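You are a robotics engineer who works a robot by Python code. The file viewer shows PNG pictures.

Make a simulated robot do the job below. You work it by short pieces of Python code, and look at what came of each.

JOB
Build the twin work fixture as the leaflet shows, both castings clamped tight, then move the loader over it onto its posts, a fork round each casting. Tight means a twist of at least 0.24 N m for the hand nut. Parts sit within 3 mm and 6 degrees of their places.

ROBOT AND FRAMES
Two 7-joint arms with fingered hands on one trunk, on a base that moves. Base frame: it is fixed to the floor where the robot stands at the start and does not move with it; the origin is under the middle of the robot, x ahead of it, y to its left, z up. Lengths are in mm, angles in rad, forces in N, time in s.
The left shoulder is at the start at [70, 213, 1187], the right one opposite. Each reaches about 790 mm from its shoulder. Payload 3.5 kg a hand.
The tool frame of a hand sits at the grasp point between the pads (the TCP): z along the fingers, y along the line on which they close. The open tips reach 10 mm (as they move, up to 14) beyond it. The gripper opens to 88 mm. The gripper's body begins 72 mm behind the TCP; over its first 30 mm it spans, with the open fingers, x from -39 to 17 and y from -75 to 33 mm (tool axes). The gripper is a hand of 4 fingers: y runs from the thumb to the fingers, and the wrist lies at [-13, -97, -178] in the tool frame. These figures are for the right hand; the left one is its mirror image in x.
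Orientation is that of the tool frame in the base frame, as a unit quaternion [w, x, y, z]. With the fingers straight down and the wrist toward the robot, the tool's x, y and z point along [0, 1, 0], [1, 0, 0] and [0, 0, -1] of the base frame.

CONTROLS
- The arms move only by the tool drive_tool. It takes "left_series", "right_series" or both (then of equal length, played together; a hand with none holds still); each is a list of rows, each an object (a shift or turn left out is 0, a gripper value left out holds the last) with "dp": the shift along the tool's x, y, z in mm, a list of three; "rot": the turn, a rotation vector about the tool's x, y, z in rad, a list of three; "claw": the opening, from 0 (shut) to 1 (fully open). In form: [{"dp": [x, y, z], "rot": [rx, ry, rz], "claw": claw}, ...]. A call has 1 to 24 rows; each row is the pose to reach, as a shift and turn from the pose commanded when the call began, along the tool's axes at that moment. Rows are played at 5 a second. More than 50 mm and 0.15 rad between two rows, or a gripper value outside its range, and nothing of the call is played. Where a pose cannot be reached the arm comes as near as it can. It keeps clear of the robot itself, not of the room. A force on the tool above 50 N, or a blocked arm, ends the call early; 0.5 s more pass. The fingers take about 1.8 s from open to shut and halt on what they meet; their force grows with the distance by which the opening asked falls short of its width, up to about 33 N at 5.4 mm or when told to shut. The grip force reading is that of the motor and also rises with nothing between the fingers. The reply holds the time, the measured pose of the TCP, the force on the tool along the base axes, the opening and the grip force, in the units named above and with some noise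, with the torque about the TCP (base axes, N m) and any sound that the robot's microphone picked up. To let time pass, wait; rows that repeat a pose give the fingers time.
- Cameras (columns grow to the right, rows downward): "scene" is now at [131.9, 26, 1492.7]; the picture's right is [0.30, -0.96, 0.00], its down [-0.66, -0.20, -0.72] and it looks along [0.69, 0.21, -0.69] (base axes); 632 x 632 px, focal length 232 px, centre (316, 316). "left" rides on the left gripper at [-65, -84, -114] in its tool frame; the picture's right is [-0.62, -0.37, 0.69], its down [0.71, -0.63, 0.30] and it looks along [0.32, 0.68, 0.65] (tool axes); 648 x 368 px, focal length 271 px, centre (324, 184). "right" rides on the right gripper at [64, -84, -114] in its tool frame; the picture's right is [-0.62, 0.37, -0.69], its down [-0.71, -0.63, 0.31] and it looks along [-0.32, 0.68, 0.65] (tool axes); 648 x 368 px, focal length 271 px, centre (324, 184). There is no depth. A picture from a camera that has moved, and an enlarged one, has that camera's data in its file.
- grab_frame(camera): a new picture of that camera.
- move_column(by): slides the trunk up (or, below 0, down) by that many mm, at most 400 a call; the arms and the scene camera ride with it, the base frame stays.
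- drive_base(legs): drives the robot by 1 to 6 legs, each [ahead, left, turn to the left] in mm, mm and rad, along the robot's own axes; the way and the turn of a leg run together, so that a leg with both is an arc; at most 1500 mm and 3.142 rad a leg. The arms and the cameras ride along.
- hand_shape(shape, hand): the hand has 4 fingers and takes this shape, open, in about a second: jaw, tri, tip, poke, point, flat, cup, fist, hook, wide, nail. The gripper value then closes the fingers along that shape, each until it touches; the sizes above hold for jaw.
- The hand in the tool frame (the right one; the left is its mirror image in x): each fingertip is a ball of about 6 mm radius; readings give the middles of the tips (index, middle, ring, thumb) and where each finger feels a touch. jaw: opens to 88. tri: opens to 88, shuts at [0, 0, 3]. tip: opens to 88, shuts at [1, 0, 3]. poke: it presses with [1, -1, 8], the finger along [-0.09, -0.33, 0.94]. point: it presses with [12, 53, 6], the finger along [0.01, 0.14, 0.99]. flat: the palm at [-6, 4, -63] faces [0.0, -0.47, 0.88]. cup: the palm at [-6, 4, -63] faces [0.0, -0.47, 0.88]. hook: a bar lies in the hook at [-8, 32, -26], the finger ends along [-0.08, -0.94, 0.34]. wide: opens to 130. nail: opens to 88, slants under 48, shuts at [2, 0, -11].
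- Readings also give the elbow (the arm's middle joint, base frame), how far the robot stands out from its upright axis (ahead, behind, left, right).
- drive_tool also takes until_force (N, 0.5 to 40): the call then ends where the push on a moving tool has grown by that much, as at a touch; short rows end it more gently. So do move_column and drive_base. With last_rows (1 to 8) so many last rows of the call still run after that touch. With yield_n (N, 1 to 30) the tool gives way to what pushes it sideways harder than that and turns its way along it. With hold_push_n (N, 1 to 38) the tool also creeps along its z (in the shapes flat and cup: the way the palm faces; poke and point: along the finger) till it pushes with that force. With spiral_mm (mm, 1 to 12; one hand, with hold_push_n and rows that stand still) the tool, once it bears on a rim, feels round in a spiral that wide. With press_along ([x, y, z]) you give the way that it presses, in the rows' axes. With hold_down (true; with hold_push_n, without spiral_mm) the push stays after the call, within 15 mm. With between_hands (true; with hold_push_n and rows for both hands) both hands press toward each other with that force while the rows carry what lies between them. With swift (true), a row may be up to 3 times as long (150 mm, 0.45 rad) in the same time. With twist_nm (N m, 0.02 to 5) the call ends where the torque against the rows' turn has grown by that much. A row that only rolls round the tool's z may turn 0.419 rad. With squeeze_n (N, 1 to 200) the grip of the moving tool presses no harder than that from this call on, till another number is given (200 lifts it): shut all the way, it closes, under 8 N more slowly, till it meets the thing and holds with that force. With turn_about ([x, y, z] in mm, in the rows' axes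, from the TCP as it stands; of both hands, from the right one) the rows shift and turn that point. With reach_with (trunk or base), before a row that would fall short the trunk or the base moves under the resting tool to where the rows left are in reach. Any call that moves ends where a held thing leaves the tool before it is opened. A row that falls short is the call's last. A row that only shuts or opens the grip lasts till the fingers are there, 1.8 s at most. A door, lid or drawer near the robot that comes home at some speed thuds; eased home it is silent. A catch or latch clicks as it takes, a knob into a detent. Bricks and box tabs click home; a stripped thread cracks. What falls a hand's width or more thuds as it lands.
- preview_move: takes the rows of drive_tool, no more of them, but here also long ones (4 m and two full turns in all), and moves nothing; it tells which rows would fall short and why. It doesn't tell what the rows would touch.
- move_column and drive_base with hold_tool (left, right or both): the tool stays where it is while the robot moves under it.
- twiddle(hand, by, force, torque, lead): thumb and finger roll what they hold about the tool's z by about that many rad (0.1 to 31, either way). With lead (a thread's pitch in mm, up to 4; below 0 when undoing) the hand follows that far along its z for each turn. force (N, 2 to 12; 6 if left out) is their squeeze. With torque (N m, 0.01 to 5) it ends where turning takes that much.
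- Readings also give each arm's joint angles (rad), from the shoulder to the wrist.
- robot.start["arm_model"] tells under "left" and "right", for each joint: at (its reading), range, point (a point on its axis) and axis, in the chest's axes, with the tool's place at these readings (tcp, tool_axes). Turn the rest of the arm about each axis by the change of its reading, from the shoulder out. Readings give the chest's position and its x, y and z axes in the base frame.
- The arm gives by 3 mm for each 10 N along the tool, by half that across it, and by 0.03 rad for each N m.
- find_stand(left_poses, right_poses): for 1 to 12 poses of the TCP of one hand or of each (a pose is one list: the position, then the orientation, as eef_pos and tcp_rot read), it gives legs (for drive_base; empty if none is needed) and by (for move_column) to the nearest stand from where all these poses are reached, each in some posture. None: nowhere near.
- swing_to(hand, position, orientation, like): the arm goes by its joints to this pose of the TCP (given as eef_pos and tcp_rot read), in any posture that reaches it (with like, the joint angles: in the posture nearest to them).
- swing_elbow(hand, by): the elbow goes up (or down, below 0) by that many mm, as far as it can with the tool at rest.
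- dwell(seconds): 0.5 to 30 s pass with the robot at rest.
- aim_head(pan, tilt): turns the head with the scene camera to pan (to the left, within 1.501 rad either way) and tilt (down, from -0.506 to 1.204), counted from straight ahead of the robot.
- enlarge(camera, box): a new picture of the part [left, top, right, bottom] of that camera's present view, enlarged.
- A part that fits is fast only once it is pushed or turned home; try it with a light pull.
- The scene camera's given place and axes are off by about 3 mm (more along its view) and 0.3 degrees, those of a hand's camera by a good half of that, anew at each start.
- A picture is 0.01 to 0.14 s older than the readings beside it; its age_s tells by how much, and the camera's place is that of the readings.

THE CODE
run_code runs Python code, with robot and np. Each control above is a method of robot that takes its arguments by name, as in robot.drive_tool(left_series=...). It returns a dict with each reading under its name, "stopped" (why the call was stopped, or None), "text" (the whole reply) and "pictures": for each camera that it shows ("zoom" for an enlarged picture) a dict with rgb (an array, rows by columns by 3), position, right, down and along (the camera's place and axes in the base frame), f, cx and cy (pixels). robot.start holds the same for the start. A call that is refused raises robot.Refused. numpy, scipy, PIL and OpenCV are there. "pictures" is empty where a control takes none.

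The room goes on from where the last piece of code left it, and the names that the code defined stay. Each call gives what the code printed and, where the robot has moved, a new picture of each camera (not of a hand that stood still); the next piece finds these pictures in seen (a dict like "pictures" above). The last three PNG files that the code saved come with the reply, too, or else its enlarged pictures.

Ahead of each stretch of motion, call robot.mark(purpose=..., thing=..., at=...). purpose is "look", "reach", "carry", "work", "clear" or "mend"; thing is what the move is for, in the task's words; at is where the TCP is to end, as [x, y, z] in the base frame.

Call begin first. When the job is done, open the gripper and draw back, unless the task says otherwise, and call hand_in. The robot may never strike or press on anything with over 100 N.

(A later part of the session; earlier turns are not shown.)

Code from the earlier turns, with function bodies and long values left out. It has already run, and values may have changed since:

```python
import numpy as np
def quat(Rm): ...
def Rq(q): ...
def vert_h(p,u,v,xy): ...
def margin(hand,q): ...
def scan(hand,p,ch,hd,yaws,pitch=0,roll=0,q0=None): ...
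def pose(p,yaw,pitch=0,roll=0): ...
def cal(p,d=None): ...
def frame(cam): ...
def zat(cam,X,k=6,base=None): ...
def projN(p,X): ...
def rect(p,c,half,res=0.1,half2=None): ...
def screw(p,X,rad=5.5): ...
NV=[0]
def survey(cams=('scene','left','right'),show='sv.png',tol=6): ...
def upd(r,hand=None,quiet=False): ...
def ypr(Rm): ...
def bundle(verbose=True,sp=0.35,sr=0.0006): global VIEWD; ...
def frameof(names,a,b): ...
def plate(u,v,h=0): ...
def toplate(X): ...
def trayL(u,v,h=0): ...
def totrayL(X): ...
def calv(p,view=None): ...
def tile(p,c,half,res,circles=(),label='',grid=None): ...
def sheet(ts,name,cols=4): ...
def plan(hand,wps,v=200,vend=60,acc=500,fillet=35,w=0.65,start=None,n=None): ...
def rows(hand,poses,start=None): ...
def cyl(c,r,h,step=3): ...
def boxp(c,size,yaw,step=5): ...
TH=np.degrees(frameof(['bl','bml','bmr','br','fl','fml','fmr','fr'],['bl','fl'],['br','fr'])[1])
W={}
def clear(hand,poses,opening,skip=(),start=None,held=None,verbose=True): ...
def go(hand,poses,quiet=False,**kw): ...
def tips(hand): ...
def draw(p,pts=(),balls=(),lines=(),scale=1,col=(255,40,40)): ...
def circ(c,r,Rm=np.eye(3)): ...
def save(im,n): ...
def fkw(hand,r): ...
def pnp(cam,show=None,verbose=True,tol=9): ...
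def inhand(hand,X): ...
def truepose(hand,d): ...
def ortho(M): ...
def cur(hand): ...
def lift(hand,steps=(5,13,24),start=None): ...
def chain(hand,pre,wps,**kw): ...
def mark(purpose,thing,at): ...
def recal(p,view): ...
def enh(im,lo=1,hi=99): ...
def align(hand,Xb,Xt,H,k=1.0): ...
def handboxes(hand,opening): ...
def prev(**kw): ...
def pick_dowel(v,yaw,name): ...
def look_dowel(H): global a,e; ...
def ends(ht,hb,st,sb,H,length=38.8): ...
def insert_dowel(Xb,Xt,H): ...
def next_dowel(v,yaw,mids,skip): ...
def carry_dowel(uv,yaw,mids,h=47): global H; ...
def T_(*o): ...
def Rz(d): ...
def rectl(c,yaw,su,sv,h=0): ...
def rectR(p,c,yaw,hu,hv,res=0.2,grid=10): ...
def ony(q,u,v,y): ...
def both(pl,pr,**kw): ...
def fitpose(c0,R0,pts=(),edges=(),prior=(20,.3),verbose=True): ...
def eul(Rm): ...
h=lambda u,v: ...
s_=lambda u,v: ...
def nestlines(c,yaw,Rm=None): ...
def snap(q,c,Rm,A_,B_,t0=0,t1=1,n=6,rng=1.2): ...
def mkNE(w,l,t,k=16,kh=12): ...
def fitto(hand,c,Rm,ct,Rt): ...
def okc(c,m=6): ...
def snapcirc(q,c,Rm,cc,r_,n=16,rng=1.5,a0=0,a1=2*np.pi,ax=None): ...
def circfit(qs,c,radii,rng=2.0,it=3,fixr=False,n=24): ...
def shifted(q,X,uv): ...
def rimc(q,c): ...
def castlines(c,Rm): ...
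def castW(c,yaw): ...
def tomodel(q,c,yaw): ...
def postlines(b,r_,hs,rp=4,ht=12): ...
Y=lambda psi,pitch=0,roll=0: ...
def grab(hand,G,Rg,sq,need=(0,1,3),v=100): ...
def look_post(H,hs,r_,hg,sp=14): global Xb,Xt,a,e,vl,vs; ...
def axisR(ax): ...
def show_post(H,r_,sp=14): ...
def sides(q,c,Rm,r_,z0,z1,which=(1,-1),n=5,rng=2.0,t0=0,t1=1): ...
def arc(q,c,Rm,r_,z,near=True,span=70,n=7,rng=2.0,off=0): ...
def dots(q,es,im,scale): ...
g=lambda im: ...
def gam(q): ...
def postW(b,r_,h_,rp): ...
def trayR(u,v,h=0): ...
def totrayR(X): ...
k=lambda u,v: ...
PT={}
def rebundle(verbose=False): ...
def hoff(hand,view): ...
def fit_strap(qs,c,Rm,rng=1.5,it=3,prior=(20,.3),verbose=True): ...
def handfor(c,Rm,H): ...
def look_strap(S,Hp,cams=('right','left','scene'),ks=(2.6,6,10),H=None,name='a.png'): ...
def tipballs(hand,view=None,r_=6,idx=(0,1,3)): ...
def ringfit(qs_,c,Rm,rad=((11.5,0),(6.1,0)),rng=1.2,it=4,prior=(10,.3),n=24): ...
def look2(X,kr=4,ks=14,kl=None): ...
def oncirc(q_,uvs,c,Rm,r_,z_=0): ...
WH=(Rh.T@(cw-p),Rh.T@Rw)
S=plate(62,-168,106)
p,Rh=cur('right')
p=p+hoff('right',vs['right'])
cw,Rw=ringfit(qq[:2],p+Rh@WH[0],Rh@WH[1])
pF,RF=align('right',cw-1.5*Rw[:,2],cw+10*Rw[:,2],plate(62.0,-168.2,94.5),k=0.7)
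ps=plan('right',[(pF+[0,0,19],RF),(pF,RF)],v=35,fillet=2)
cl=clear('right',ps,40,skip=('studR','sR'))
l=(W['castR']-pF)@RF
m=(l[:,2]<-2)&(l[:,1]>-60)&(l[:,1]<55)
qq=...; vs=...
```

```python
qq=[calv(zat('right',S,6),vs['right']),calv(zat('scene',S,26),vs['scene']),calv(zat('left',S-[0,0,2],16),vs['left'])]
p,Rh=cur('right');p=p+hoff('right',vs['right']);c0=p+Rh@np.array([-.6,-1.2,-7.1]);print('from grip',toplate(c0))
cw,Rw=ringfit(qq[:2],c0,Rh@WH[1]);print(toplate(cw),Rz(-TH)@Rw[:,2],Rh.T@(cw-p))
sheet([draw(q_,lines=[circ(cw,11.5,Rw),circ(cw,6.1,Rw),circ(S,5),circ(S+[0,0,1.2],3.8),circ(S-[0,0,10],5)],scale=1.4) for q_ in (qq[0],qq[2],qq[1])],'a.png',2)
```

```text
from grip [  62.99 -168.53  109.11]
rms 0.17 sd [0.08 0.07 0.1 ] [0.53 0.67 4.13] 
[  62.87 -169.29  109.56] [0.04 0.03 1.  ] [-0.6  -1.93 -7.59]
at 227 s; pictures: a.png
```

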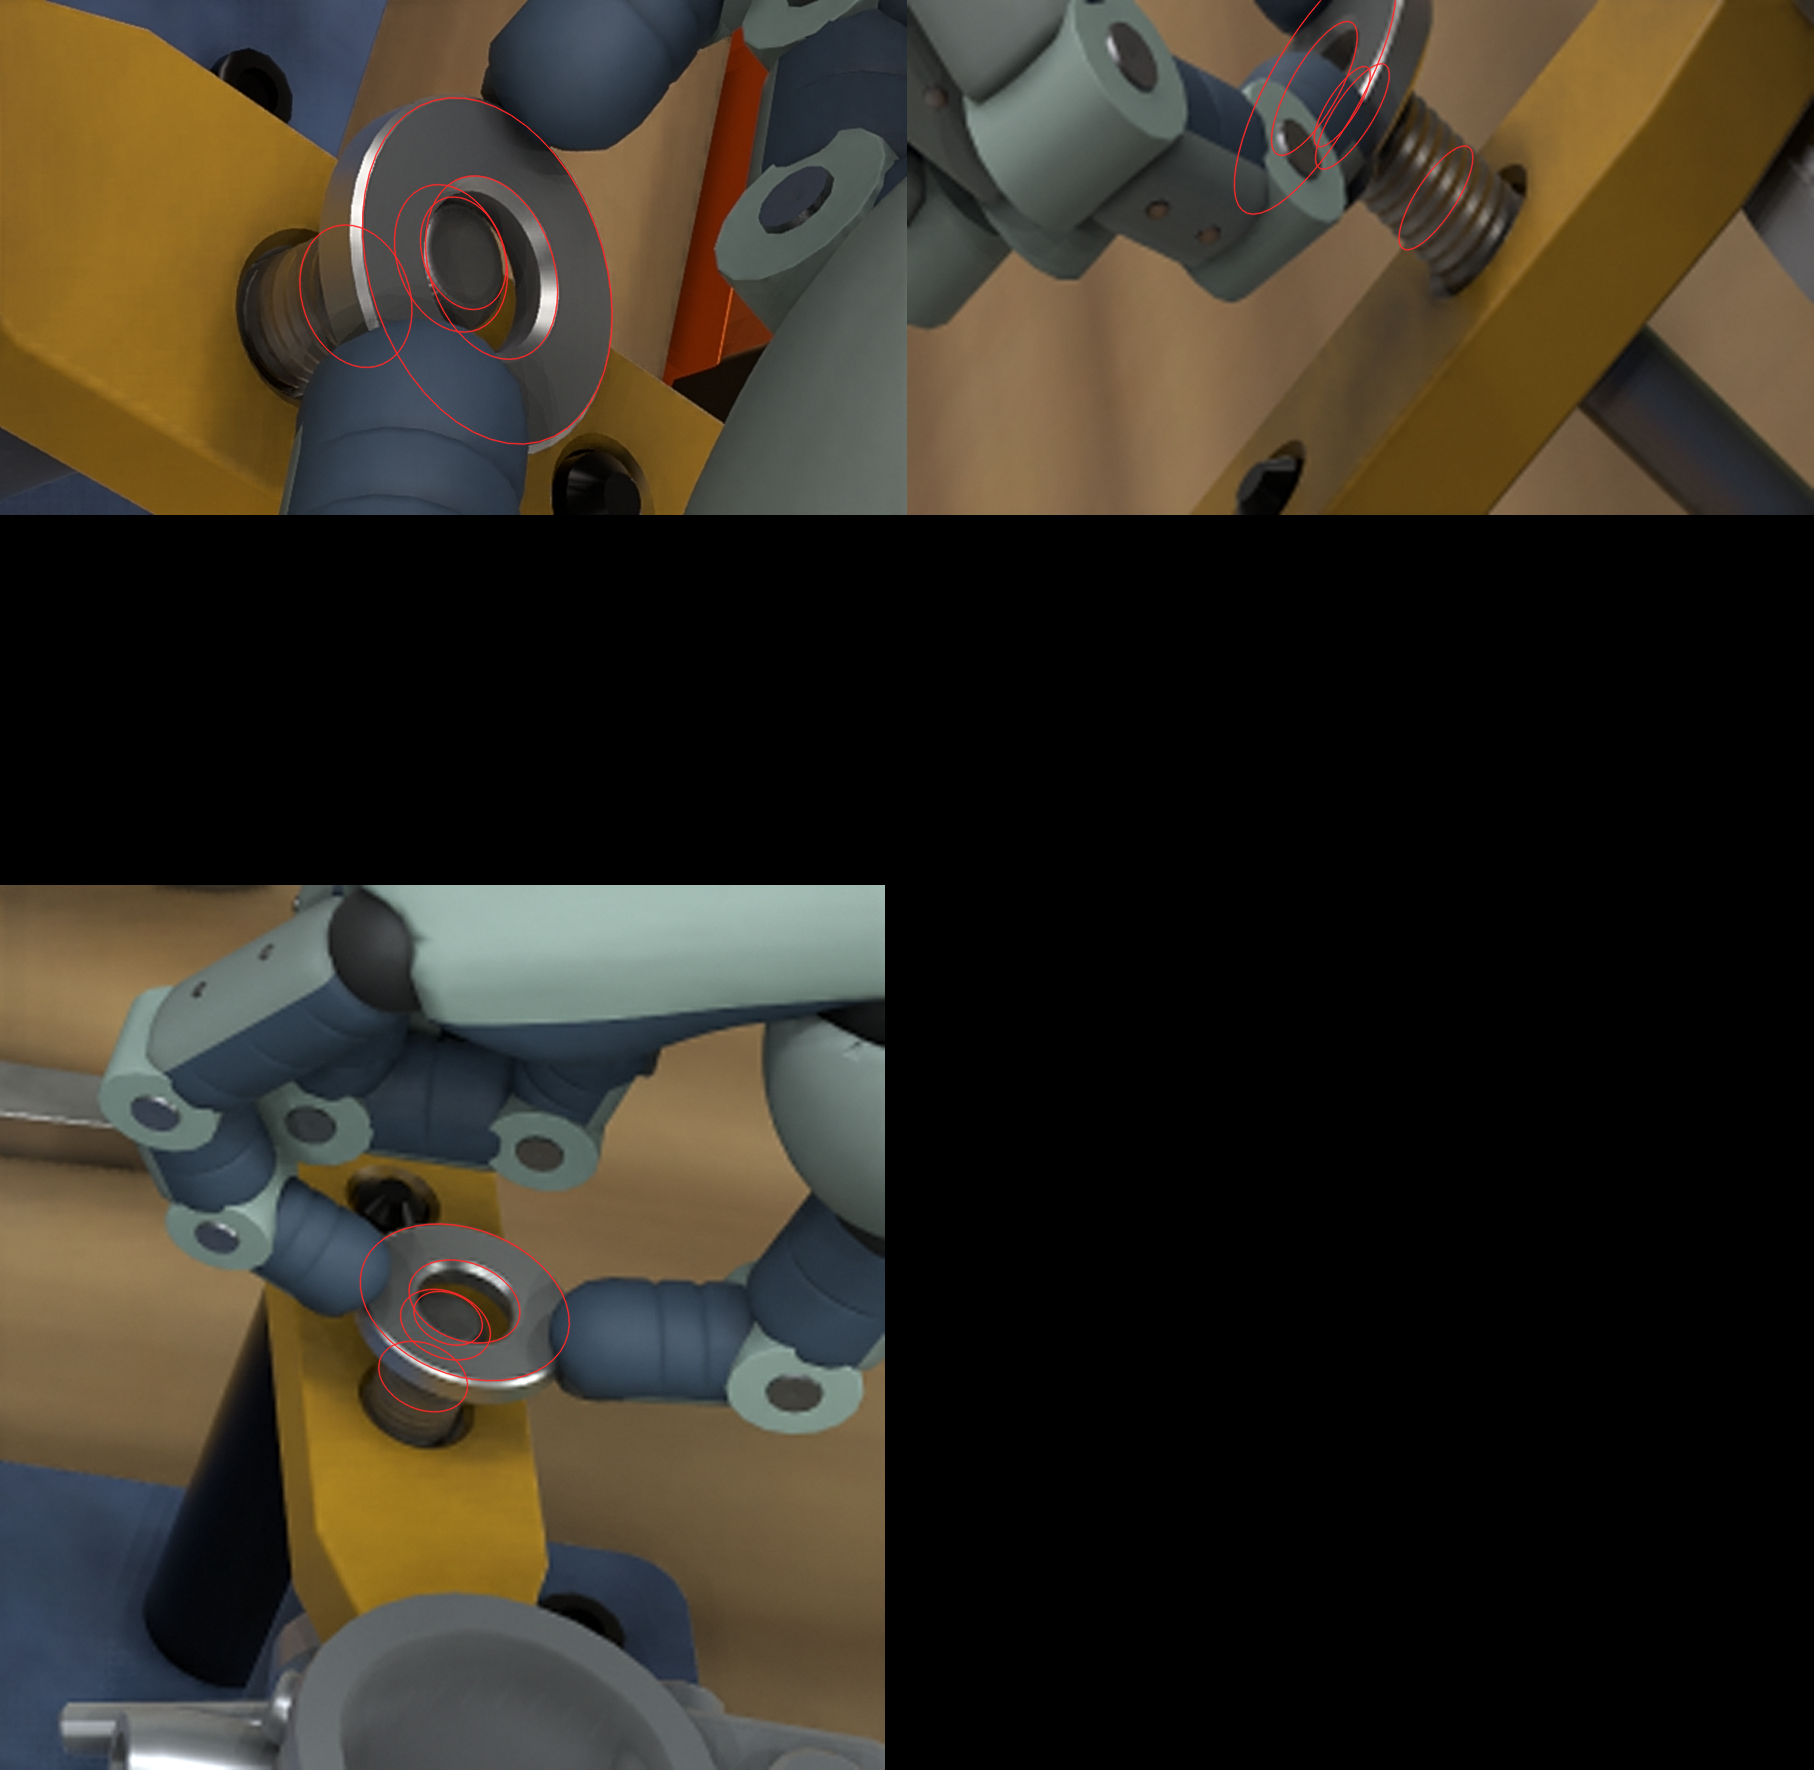

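```python
p,Rh=cur('right');d=Rz(TH)@[-0.9,1.2,0]
ps=[(p+d+[0,0,z_],Rh,None) for z_ in (0,-2,-5,-9,-13.5)]
mark('carry','washer',ps[-1][0])
r=go('right',ps,until_force=3.5);print(cur('right')[0]-ps[-1][0],r['right_fingertips'],r.get('right_touch'))
qq,vs=look2(S-[0,0,8],4.5,22,12)
sheet([draw(q_,lines=[circ(S,5),circ(plate(62,-168,96),11.5)],scale=1.) for q_ in (qq[0],qq[2],qq[1])],'a.png',3)
```

```text
right pos [811.3  17.5 990.9] ypr [86.47  3.46  2.97] F [0.5, 0.5, -0.3] M [0.01, -0.01, 0.01] w 17.3 gf 5.2
{'right_touch': [[-1.0, 10.0, -5.8], None, None, [1.2, -12.6, -7.3]], "right joints allow a turn about the tool's z of": [2.793, -1.396]}
[-0.47 -0.94  0.57] [[1.8, 13.9, -10.1], [-6.8, -2.5, -48.4], [-21.1, -3.8, -54.2], [1.8, -17.1, -10.6]] [[-1.0, 10.0, -5.8], None, None, [1.2, -12.6, -7.3]]
dropped [(93, 'br'), (93, 'Lbl'), (94, 'Lbr')]
at 228 s; pictures: scene, right, a.png
```

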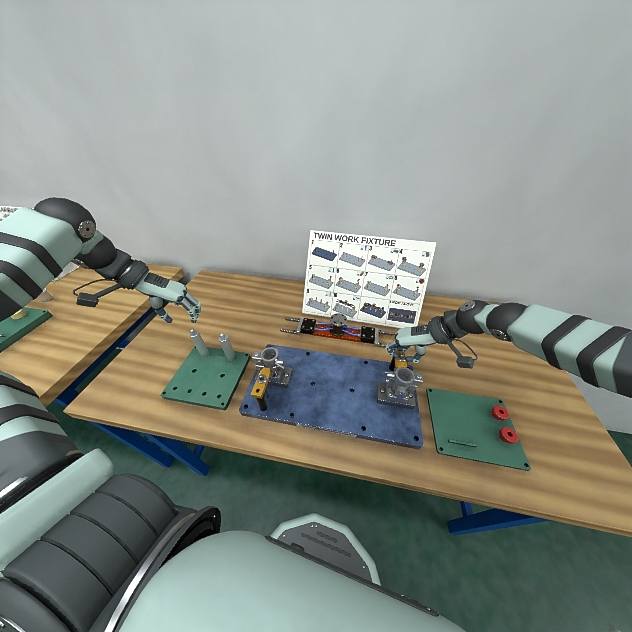

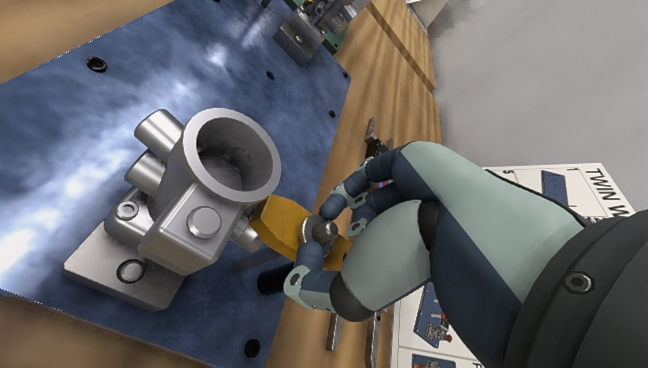

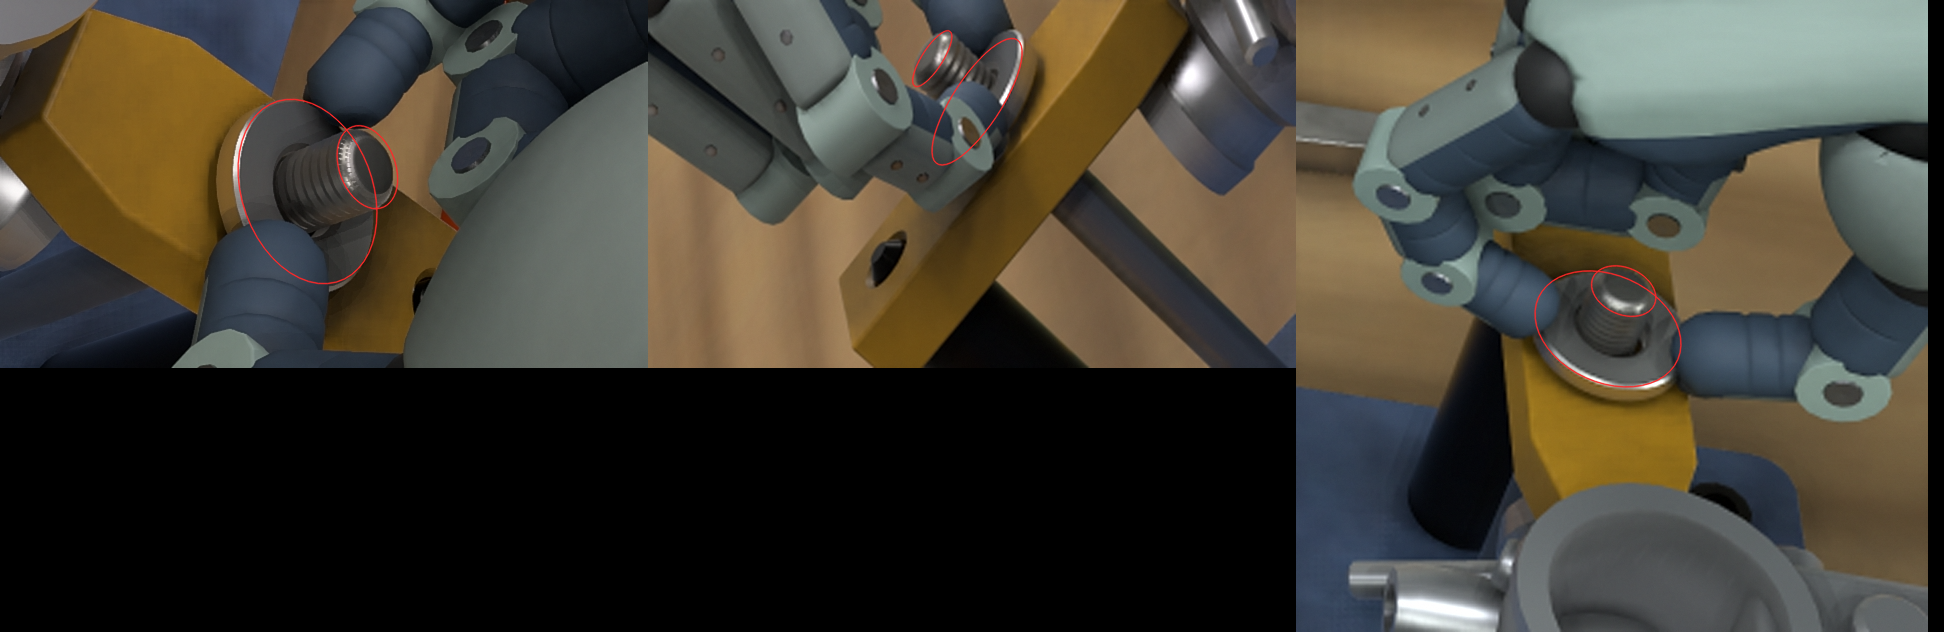

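```python
p,Rh=cur('right')
Rg=Y(88);up=plate(52,-215,142)
ps=[(p,Rh,28/88)]+plan('right',[(p+[0,0,32],Rh),(up,Y(84))],v=180,fillet=15)
cl=clear('right',[(a_[0]+[0,0,12],a_[1],None) for a_ in ps],40,skip=('studR','sR'),start=(p+[0,0,12],Rh));cl2=clear('right',[(up,Y(84),None)],88,start=(up,Y(84)))
if okc(cl,3) and okc(cl2,8) and prev(right=ps):
    mark('clear','washer',up)
    r=go('right',ps)
    Gn=PT['n1']+[0,0,-3]
    mark('reach','hand nut',Gn)
    r=upd(robot.hand_shape(shape='tip',hand='right'),'right');print(r['right_fingertips'])
    qq,vs=look2(S-[0,0,10],5,20,12)
    qn=[calv(zat('scene',PT[n],14),vs['scene']) for n in ('n1','n2')]
    sheet([draw(q_,lines=[circ(S,5),circ(plate(62,-168,94),11.5)],scale=1.) for q_ in (qq[0],qq[2],qq[1])]+[draw(q_,lines=[circ(PT[n],5.8),circ(PT[n]-[0,0,1.5],17)]) for q_,n in zip(qn,('n1','n2'))],'a.png',3)
```

```text
clearance (mm,row,box) {'castR': (9.3, 1, 0), 'hR': (18.4, 1, 0)}
clearance (mm,row,box) {}
preview: every row is in reach
right pos [ 806.9  -31.1 1044.7] ypr [90.92 -0.34  0.12] F [-0.5, 0.5, 0.4] M [0.03, 0.02, -0.02] w 26.8 gf 0.0
{"right joints allow a turn about the tool's z of": [2.967, -2.793]}
right pos [ 806.9  -31.  1044.7] ypr [90.92 -0.34  0.12] F [0.6, 0.5, -1.1] M [-0.01, -0.03, -0.01] w 77.5 gf 0.1
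[[-0.3, 48.3, 1.6], [-6.5, -2.9, -40.4], [-21.6, -5.9, -47.4], [0.6, -48.8, 1.6]]
dropped [(96, 'bl'), (96, 'br'), (97, 'Lbr')]
at 250 s; pictures: scene, right, a.png
```

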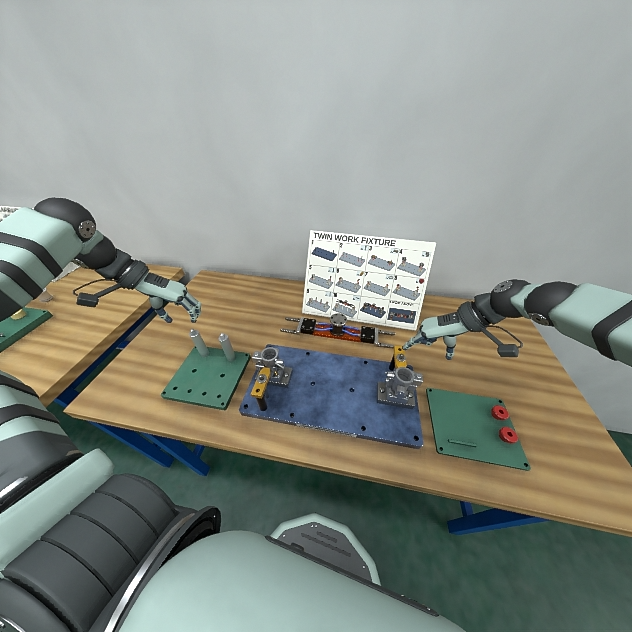

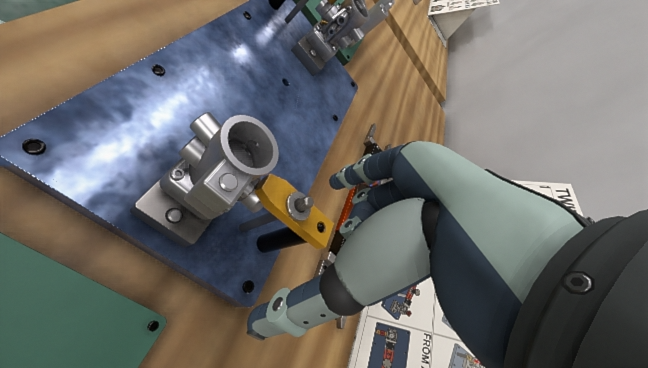

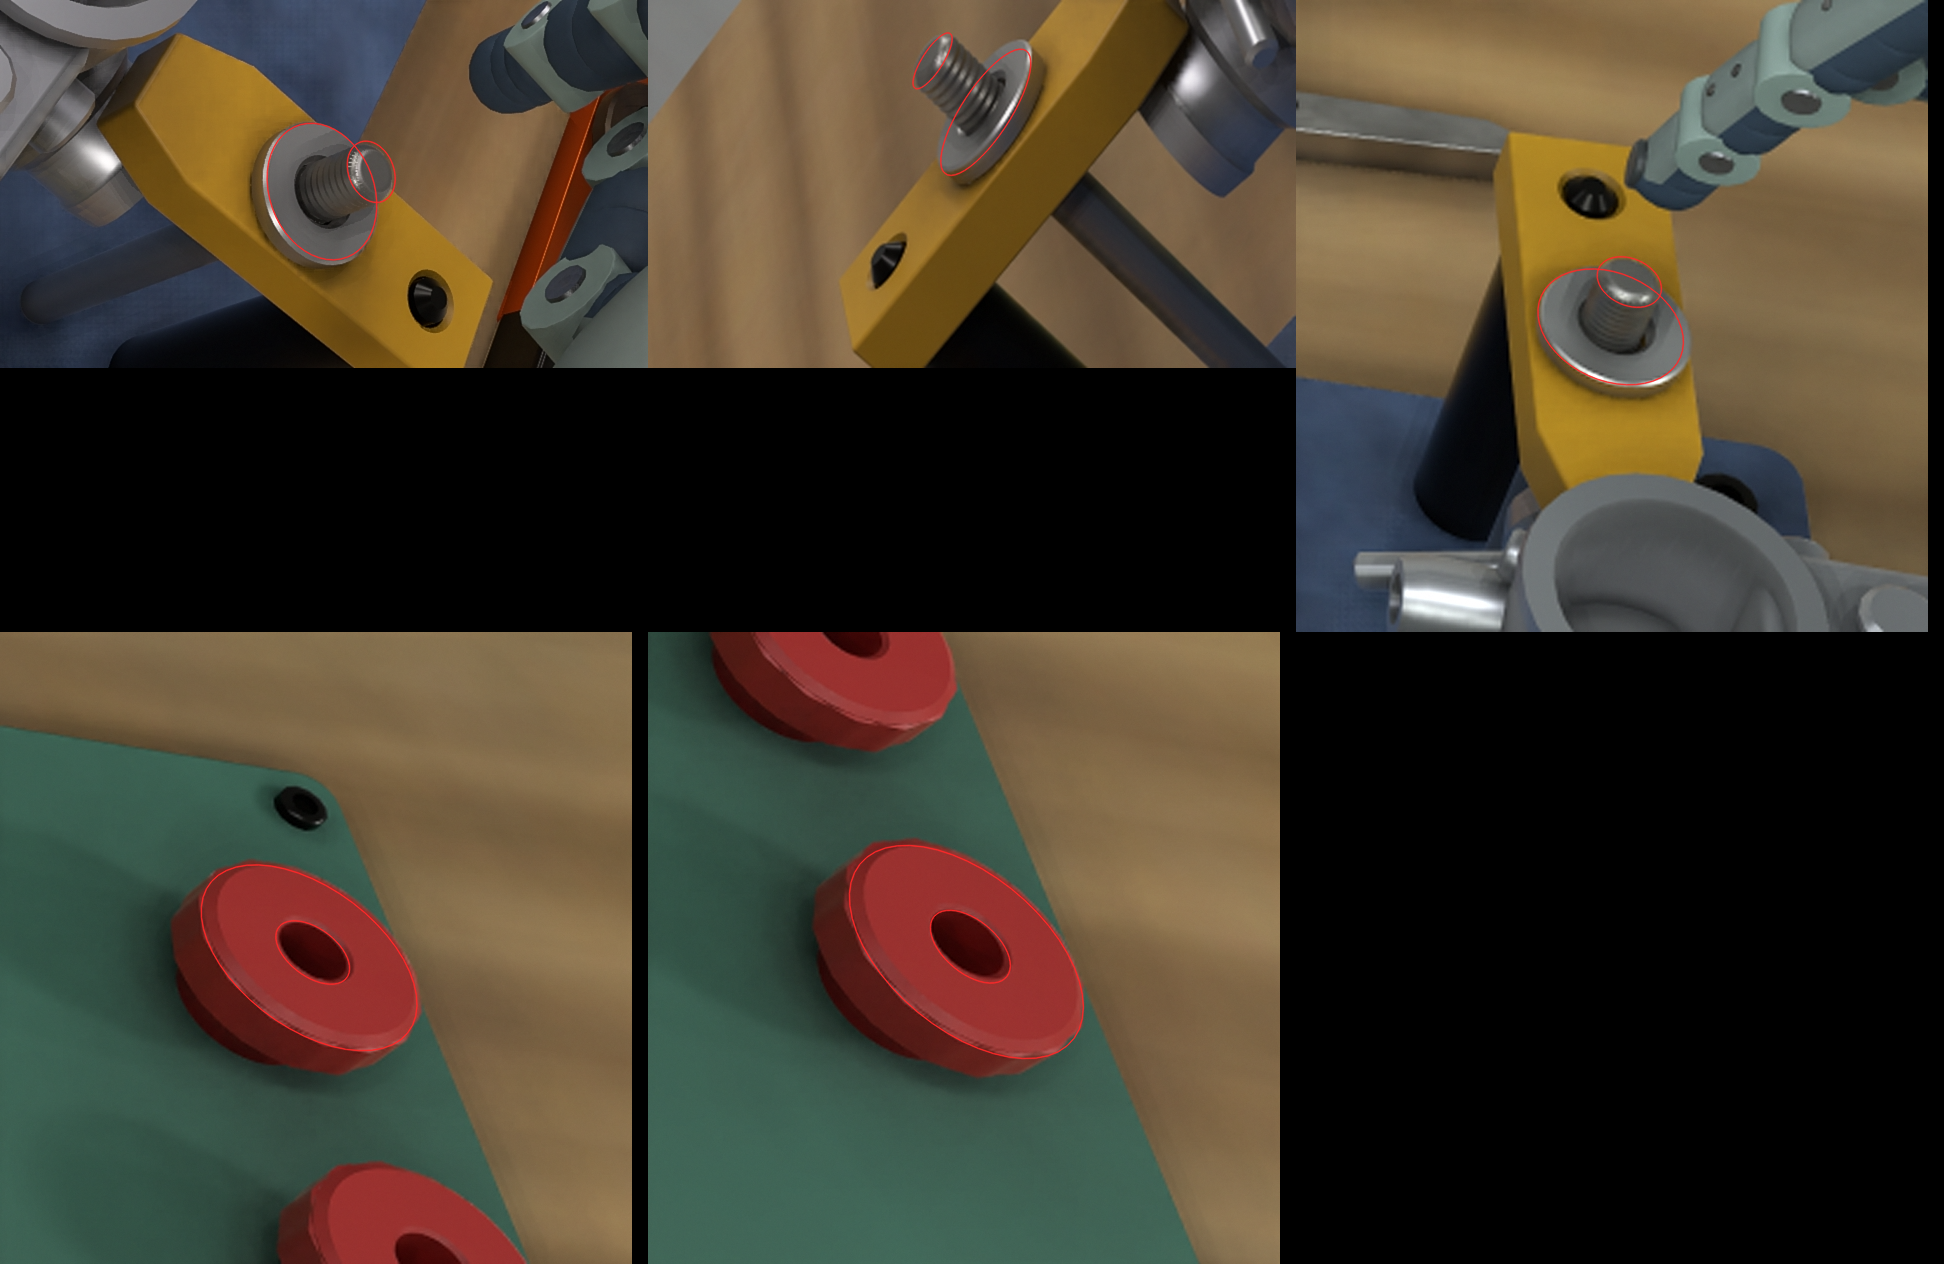

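```python
Rg=Y(88);Gn=PT['n1']+[0,0,-3]
wps=[(plate(5,-350,120),Rg,46/88),(Gn+[0,0,70],Rg),(Gn+[0,0,22],Rg)]
ps=plan('right',wps,v=220,fillet=50);print(len(ps))
cl=clear('right',ps,88)
if okc(cl,5) and prev(right=ps):
    mark('reach','hand nut',Gn)
    r=go('right',ps);print(cur('right')[0]-Gn,r['right_fingertips'])
    X=PT['n1'];qq,vs=look2(X+[0,0,5],2.6,10)
    cn,Rn=ringfit(qq,X,np.eye(3),rad=((5.8,0),(15.3,0)),prior=((5,5,1),.001),rng=.9);print(cn-X,inhand('right',cn-hoff('right',vs['right'])))
    sheet([draw(q_,lines=[circ(cn,5.8),circ(cn,15.3),circ(cn-[0,0,11],17),circ(cn-[0,0,23],12)],balls=tipballs('right',vs['right'],idx=(0,3)),scale=1.3) for q_ in qq],'a.png',2)
```

```text
9
clearance (mm,row,box) {'castR': (20.5, 3, 0), 'n1': (10.0, 9, 0)}
preview: every row is in reach
right pos [ 784.3 -250.9  928.1] ypr [94.59  0.11 -0.12] F [-0.6, 0.1, -0.6] M [0.0, -0.03, 0.01] w 46.0 gf 0.0
{"right joints allow a turn about the tool's z of": [4.014, -2.269]}
[ 0.29  1.3  20.71] [[-0.2, 29.6, 3.8], [-6.5, -2.9, -40.4], [-21.6, -5.9, -47.4], [-0.4, -29.2, 3.3]]
dropped [(98, 'bmr'), (99, 'br')]
rms 0.14 sd [0.05 0.04 0.06] [0.06 0.06 0.06] 
[-0.09  0.18  1.34] [ 0.04 -1.21 15.97]
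at 257 s; pictures: scene, right, a.png
```

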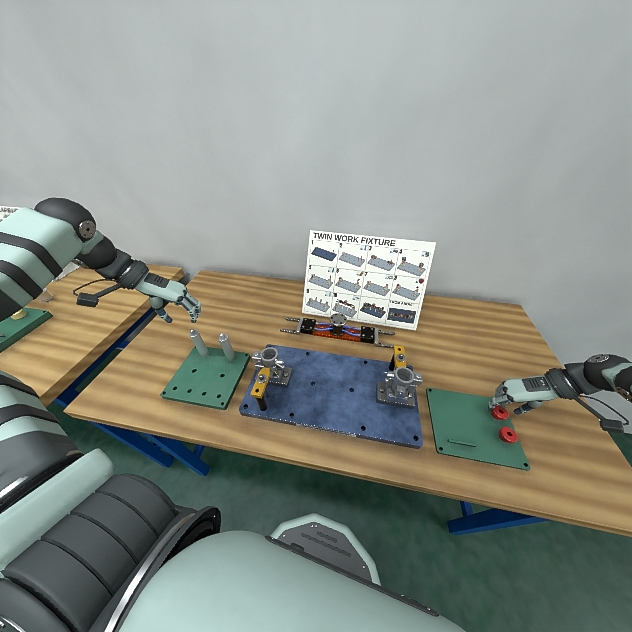

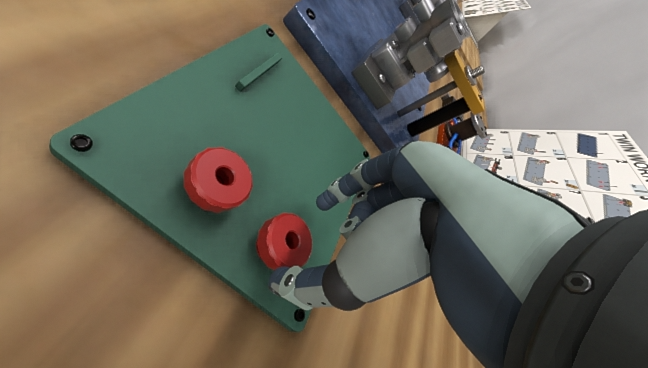

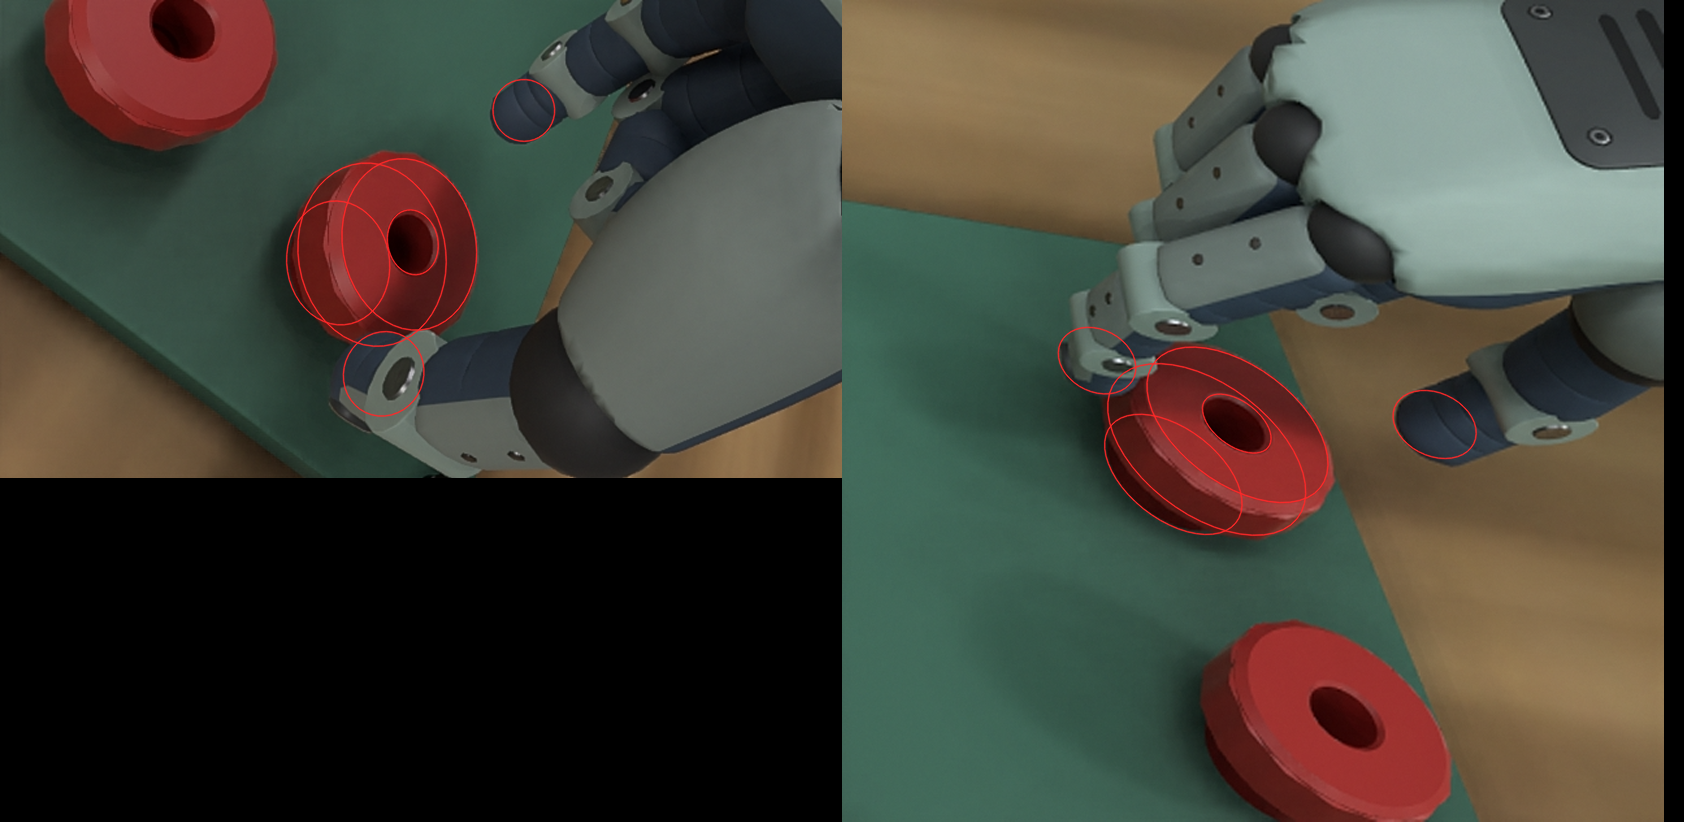

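```python
PT['n1']=cn
Gn=cn+[0,0,-3]+Rg@[0,0.5,0]-hoff('right',vs['right'])
ps=plan('right',[(Gn+[0,0,10],Rg),(Gn,Rg)],v=60,fillet=5)
mark('reach','hand nut',Gn)
r=go('right',ps);print(cur('right')[0]-Gn,r.get('right_touch'))
qq,vs=look2(cn,2.6,10);e_=inhand('right',cn-hoff('right',vs['right']));print(e_)
if abs(e_[0])<1.2 and abs(e_[2]+3)<1.8:
    p,Rh=cur('right')
    r=go('right',[(p,Rh,0.0),(p,Rh,0.0)],squeeze_n=8);print(r['right_fingertips'],r.get('right_touch'))
    qq,vs=look2(cn,3,12)
    cn,Rn=ringfit(qq,cn,np.eye(3),rad=((5.8,0),(15.3,0)),rng=1.5)
    p,Rh=cur('right');NH=(Rh.T@(cn-p-hoff('right',vs['right'])),Rh.T@Rn);print(NH[0],NH[1][:,2])
    sheet([draw(q_,lines=[circ(cn,5.8,Rn),circ(cn,15.3,Rn)],scale=1.3) for q_ in qq],'a.png',2)
```

```text
right pos [ 784.  -252.5  908.8] ypr [94.59 -0.23 -0.11] F [-0.2, 0.6, -0.4] M [-0.01, -0.01, -0.03] w 46.0 gf 0.1
{"right joints allow a turn about the tool's z of": [4.014, -2.269]}
[-0.68 -0.16 -1.05] None
dropped [(100, 'bmr'), (101, 'bl'), (101, 'br')]
[ 0.59 -0.74 -3.41]
right pos [ 784.2 -252.5  909.2] ypr [94.59 -0.24 -0.22] F [0.3, 0.0, 0.0] M [0.01, 0.01, -0.01] w 28.5 gf 8.1
{'left_mean force': [-0.22, 0.21, -0.11], 'right_mean force': [-0.31, -0.09, 0.0], 'right_touch': [[0.0, 17.1, 3.0], None, None, [-0.5, -17.8, 2.1]], "right joints allow a turn about the tool's z of": [4.014, -2.269]}
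[[-0.2, 18.8, 3.2], [-7.7, -3.1, -46.4], [-20.9, -6.1, -50.6], [0.3, -21.8, 2.0]] [[0.0, 17.1, 3.0], None, None, [-0.5, -17.8, 2.1]]
dropped [(102, 'bmr'), (103, 'bl'), (103, 'br')]
rms 0.15 sd [0.05 0.05 0.06] [ 0.42  0.51 12.62] 
[ 0.49 -1.18 -3.64] [ 0.02  0.01 -1.  ]
at 259 s; pictures: scene, right, a.png
```

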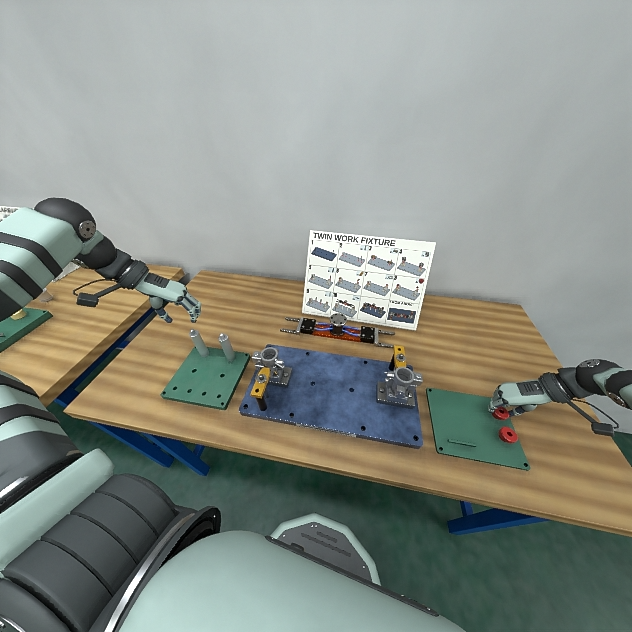

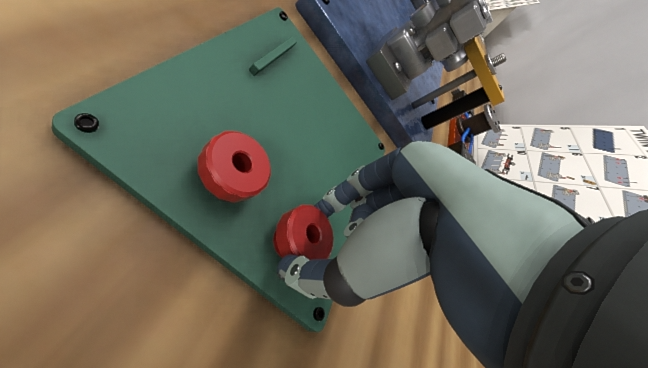

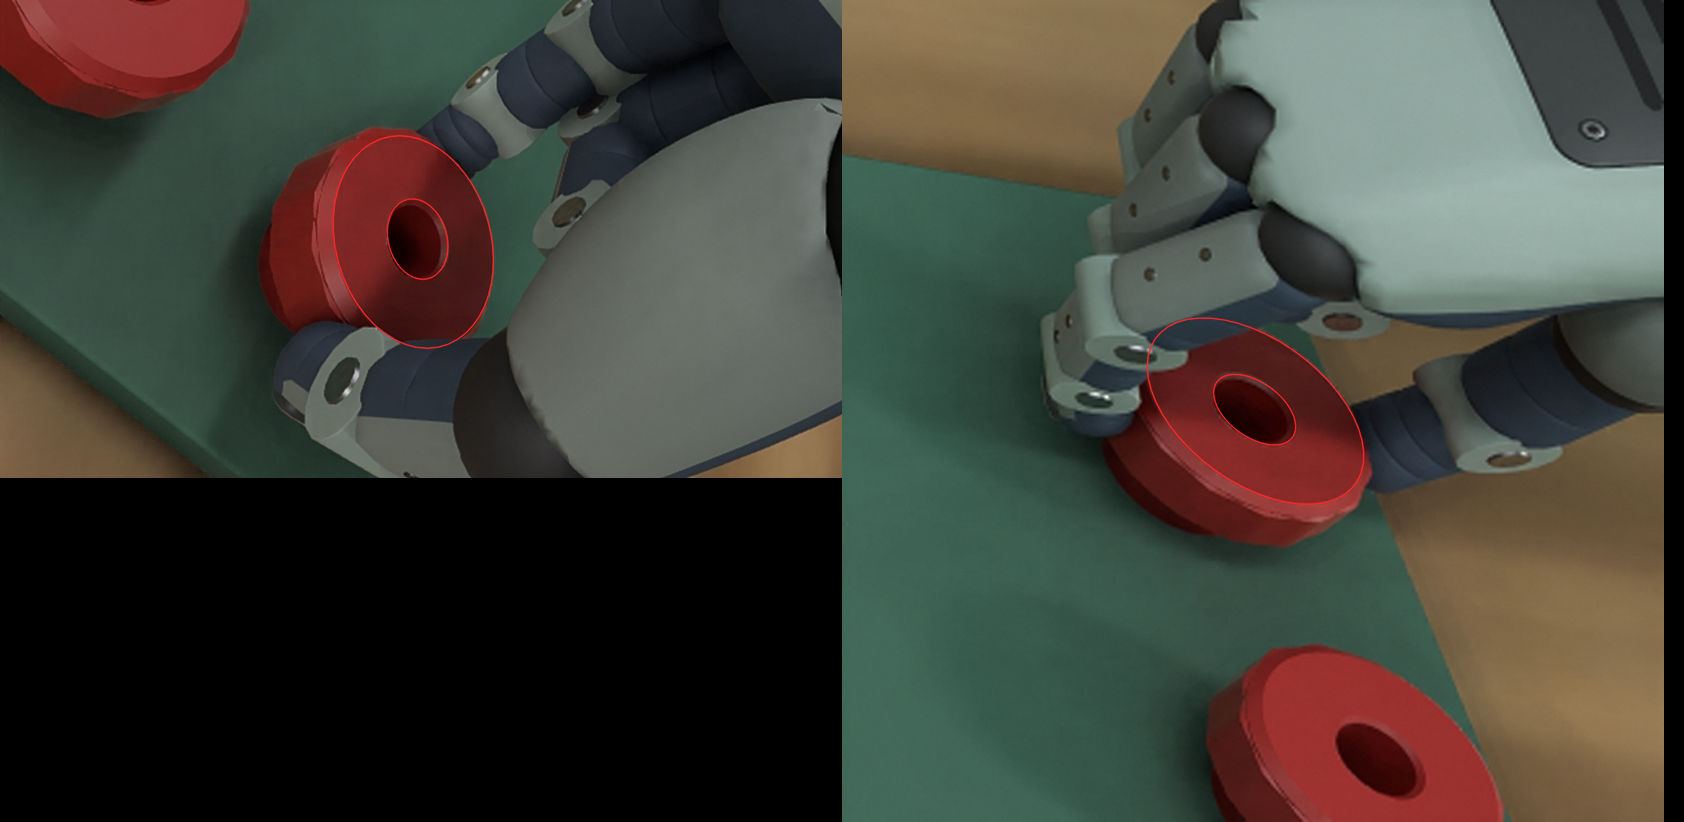

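```python
p,Rh=cur('right');RT=Y(88);pT=plate(62,-168,139)-RT@NH[0]
wps=[(p+[0,0,55],Rh),(plate(50,-280,160),RT),(pT+[0,0,22],RT),(pT,RT)]
ps=plan('right',wps,v=200,fillet=50);print(len(ps))
HN=([-17,-18,-4],[17,16,20.5])
cl=clear('right',ps,30,skip=('n1',),held=HN)
def nutlines(c,Rm): return [circ(c,5.8,Rm),circ(c,15.3,Rm),circ(c+Rm@[0,0,-24],12,Rm)]
if okc(cl,5) and prev(right=ps):
    mark('carry','hand nut',pT-[0,0,14])
    r=go('right',ps);print(cur('right')[0]-pT,r['right_fingertips'],r.get('right_touch'));W.pop('n1',None)
    S=plate(62,-168,106);qq,vs=look2(S+[0,0,17],3,14)
    p,Rh=cur('right');p=p+hoff('right',vs['right']);print('from grip',toplate(p+Rh@NH[0]))
    cn,Rn=ringfit(qq,p+Rh@NH[0],Rh@NH[1],rad=((5.8,0),(15.3,0)));print(toplate(cn),Rz(-TH)@Rn[:,2],toplate(cn-24*Rn[:,2]))
    sheet([draw(q_,lines=nutlines(cn,Rn)+[circ(S,5),circ(plate(62,-168,94),11.5)],scale=1.3) for q_ in qq],'a.png',2)
```

```text
12
clearance (mm,row,box) {'studR': (10.5, 12, 5), 'castR': (24.8, 12, 5), 'hR': (23.8, 12, 5), 'n2': (21.0, 1, 5), 'sR': (24.2, 12, 5)}
preview: every row is in reach
right pos [ 810.9   17.  1037.1] ypr [95.04  0.13  0.34] F [0.6, -0.1, 0.6] M [0.0, -0.02, 0.0] w 28.4 gf 7.9
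{'right_touch': [[0.1, 16.1, 3.2], None, None, [-0.9, -18.3, 2.2]], "right joints allow a turn about the tool's z of": [2.793, -1.396]}
[-2.    0.12  0.51] [[-0.2, 18.8, 3.2], [-7.0, -1.4, -49.4], [-21.4, -4.4, -55.4], [0.3, -21.8, 2.0]] [[0.1, 16.1, 3.2], None, None, [-0.9, -18.3, 2.2]]
dropped [(104, 'bmr'), (105, 'br'), (105, 'Lbl')]
from grip [  60.5  -167.78  139.27]
rms 0.13 sd [0.07 0.04 0.07] [0.34 0.43 1.45] 
[  60.79 -167.97  139.32] [-0.    0.02  1.  ] [  60.87 -168.42  115.32]
at 263 s; pictures: scene, right, a.png
```

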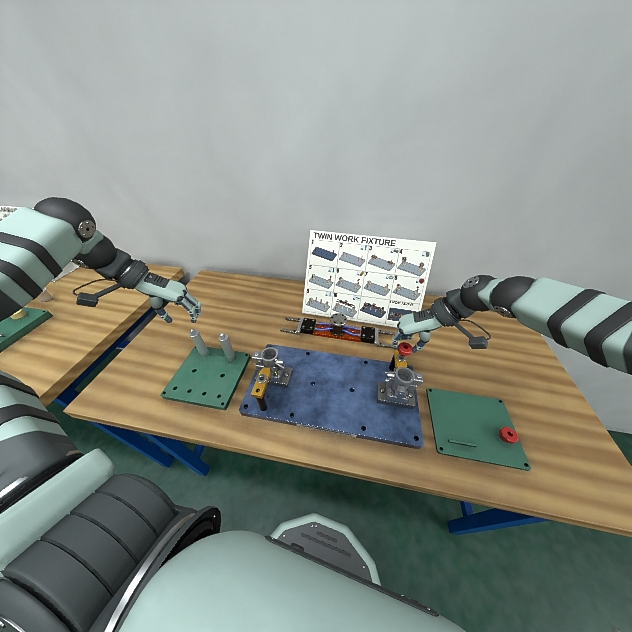

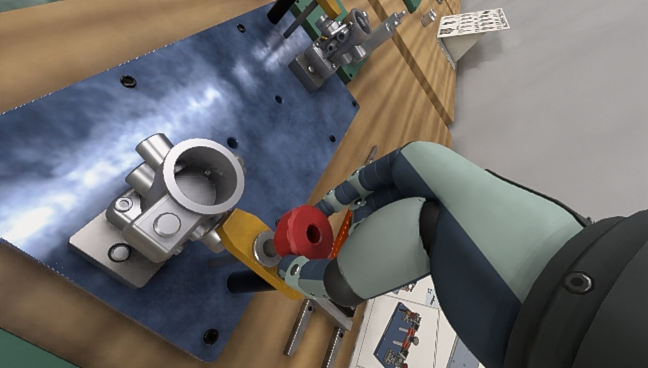

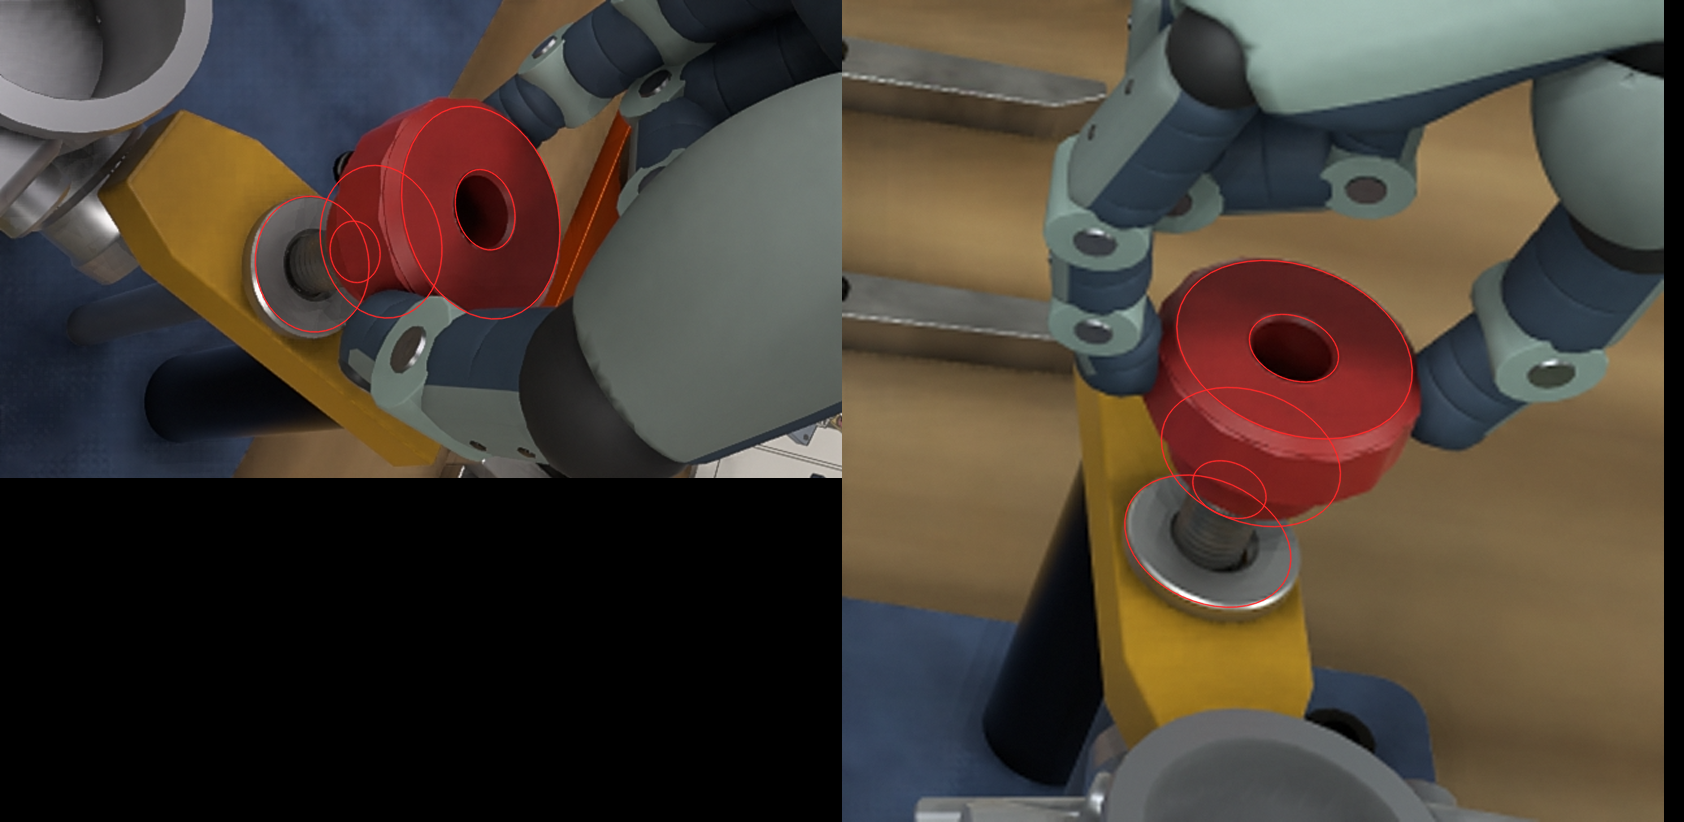

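```python
pF,RF=align('right',cn-24*Rn[:,2],cn,plate(61.95,-168.1,94),k=0.6);print(toplate(pF),ypr(RF))
ps=[(pF+[0,0,z_],RF,None) for z_ in (18,15,12,9,6,3,0)]
mark('carry','hand nut',pF+[0,0,6])
r=go('right',ps,until_force=3.5);print(cur('right')[0]-pF,r['right_fingertips'],r.get('right_touch'))
def look_nut(S,kl=None,name='a.png',H=None):
    p,Rh=cur('right');H=H or NH
    qq,vs=look2(S+[0,0,4],3,14,kl)
    p,Rh=cur('right');p=p+hoff('right',vs['right']);print('from grip',toplate(p+Rh@H[0]))
    cn,Rn=ringfit(qq[:2],p+Rh@H[0],np.eye(3),rad=((5.8,0),(15.3,0)),rng=1.5);print('top',toplate(cn),Rz(-TH)@Rn[:,2],'bottom',toplate(cn-24*Rn[:,2]),'in hand',Rh.T@(cn-p))
    sheet([draw(q_,lines=nutlines(cn,Rn)+[circ(S-[0,0,12],11.5)],scale=1.3) for q_ in (qq[::2]+qq[1:2])],name,2)
    return cn,Rn,qq,vs
cn,Rn,qq,vs=look_nut(S,10)
```

```text
[  61.69 -166.39  114.58] [95.16  0.78  0.42]
right pos [ 811.7   18.3 1023.2] ypr [95.16  0.48  0.44] F [-0.7, 0.6, 0.0] M [0.0, 0.01, -0.01] w 28.2 gf 8.1
STOPPED: stopped in row 7 (right hand): the force on the tool changed by as much as was asked; the commanded pose now lies on the row's line, as far along as the tool got
{'right_touch': [[0.5, 16.3, 3.4], None, None, [-1.6, -17.9, 2.0]], "right joints allow a turn about the tool's z of": [2.793, -1.396], 'stopped in row 7 (right hand)': "the force on the tool changed by as much as was asked; the commanded pose now lies on the row's line, as far along as the tool got"}
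[ 1.05 -0.9   6.1 ] [[0.5, 20.3, 3.5], [-7.0, -1.4, -49.4], [-21.4, -4.4, -55.4], [0.3, -21.8, 2.0]] [[0.5, 16.3, 3.4], None, None, [-1.6, -17.9, 2.0]]
dropped [(107, 'br'), (108, 'Lbr')]
from grip [  61.97 -168.42  124.08]
rms 0.16 sd [0.07 0.05 0.08] [0.35 0.45 1.55] 
top [  61.98 -168.17  124.45] [0. 0. 1.] bottom [  61.87 -168.25  100.45] in hand [ 0.5  -0.92 -4.  ]
at 265 s; pictures: scene, right, a.png
```

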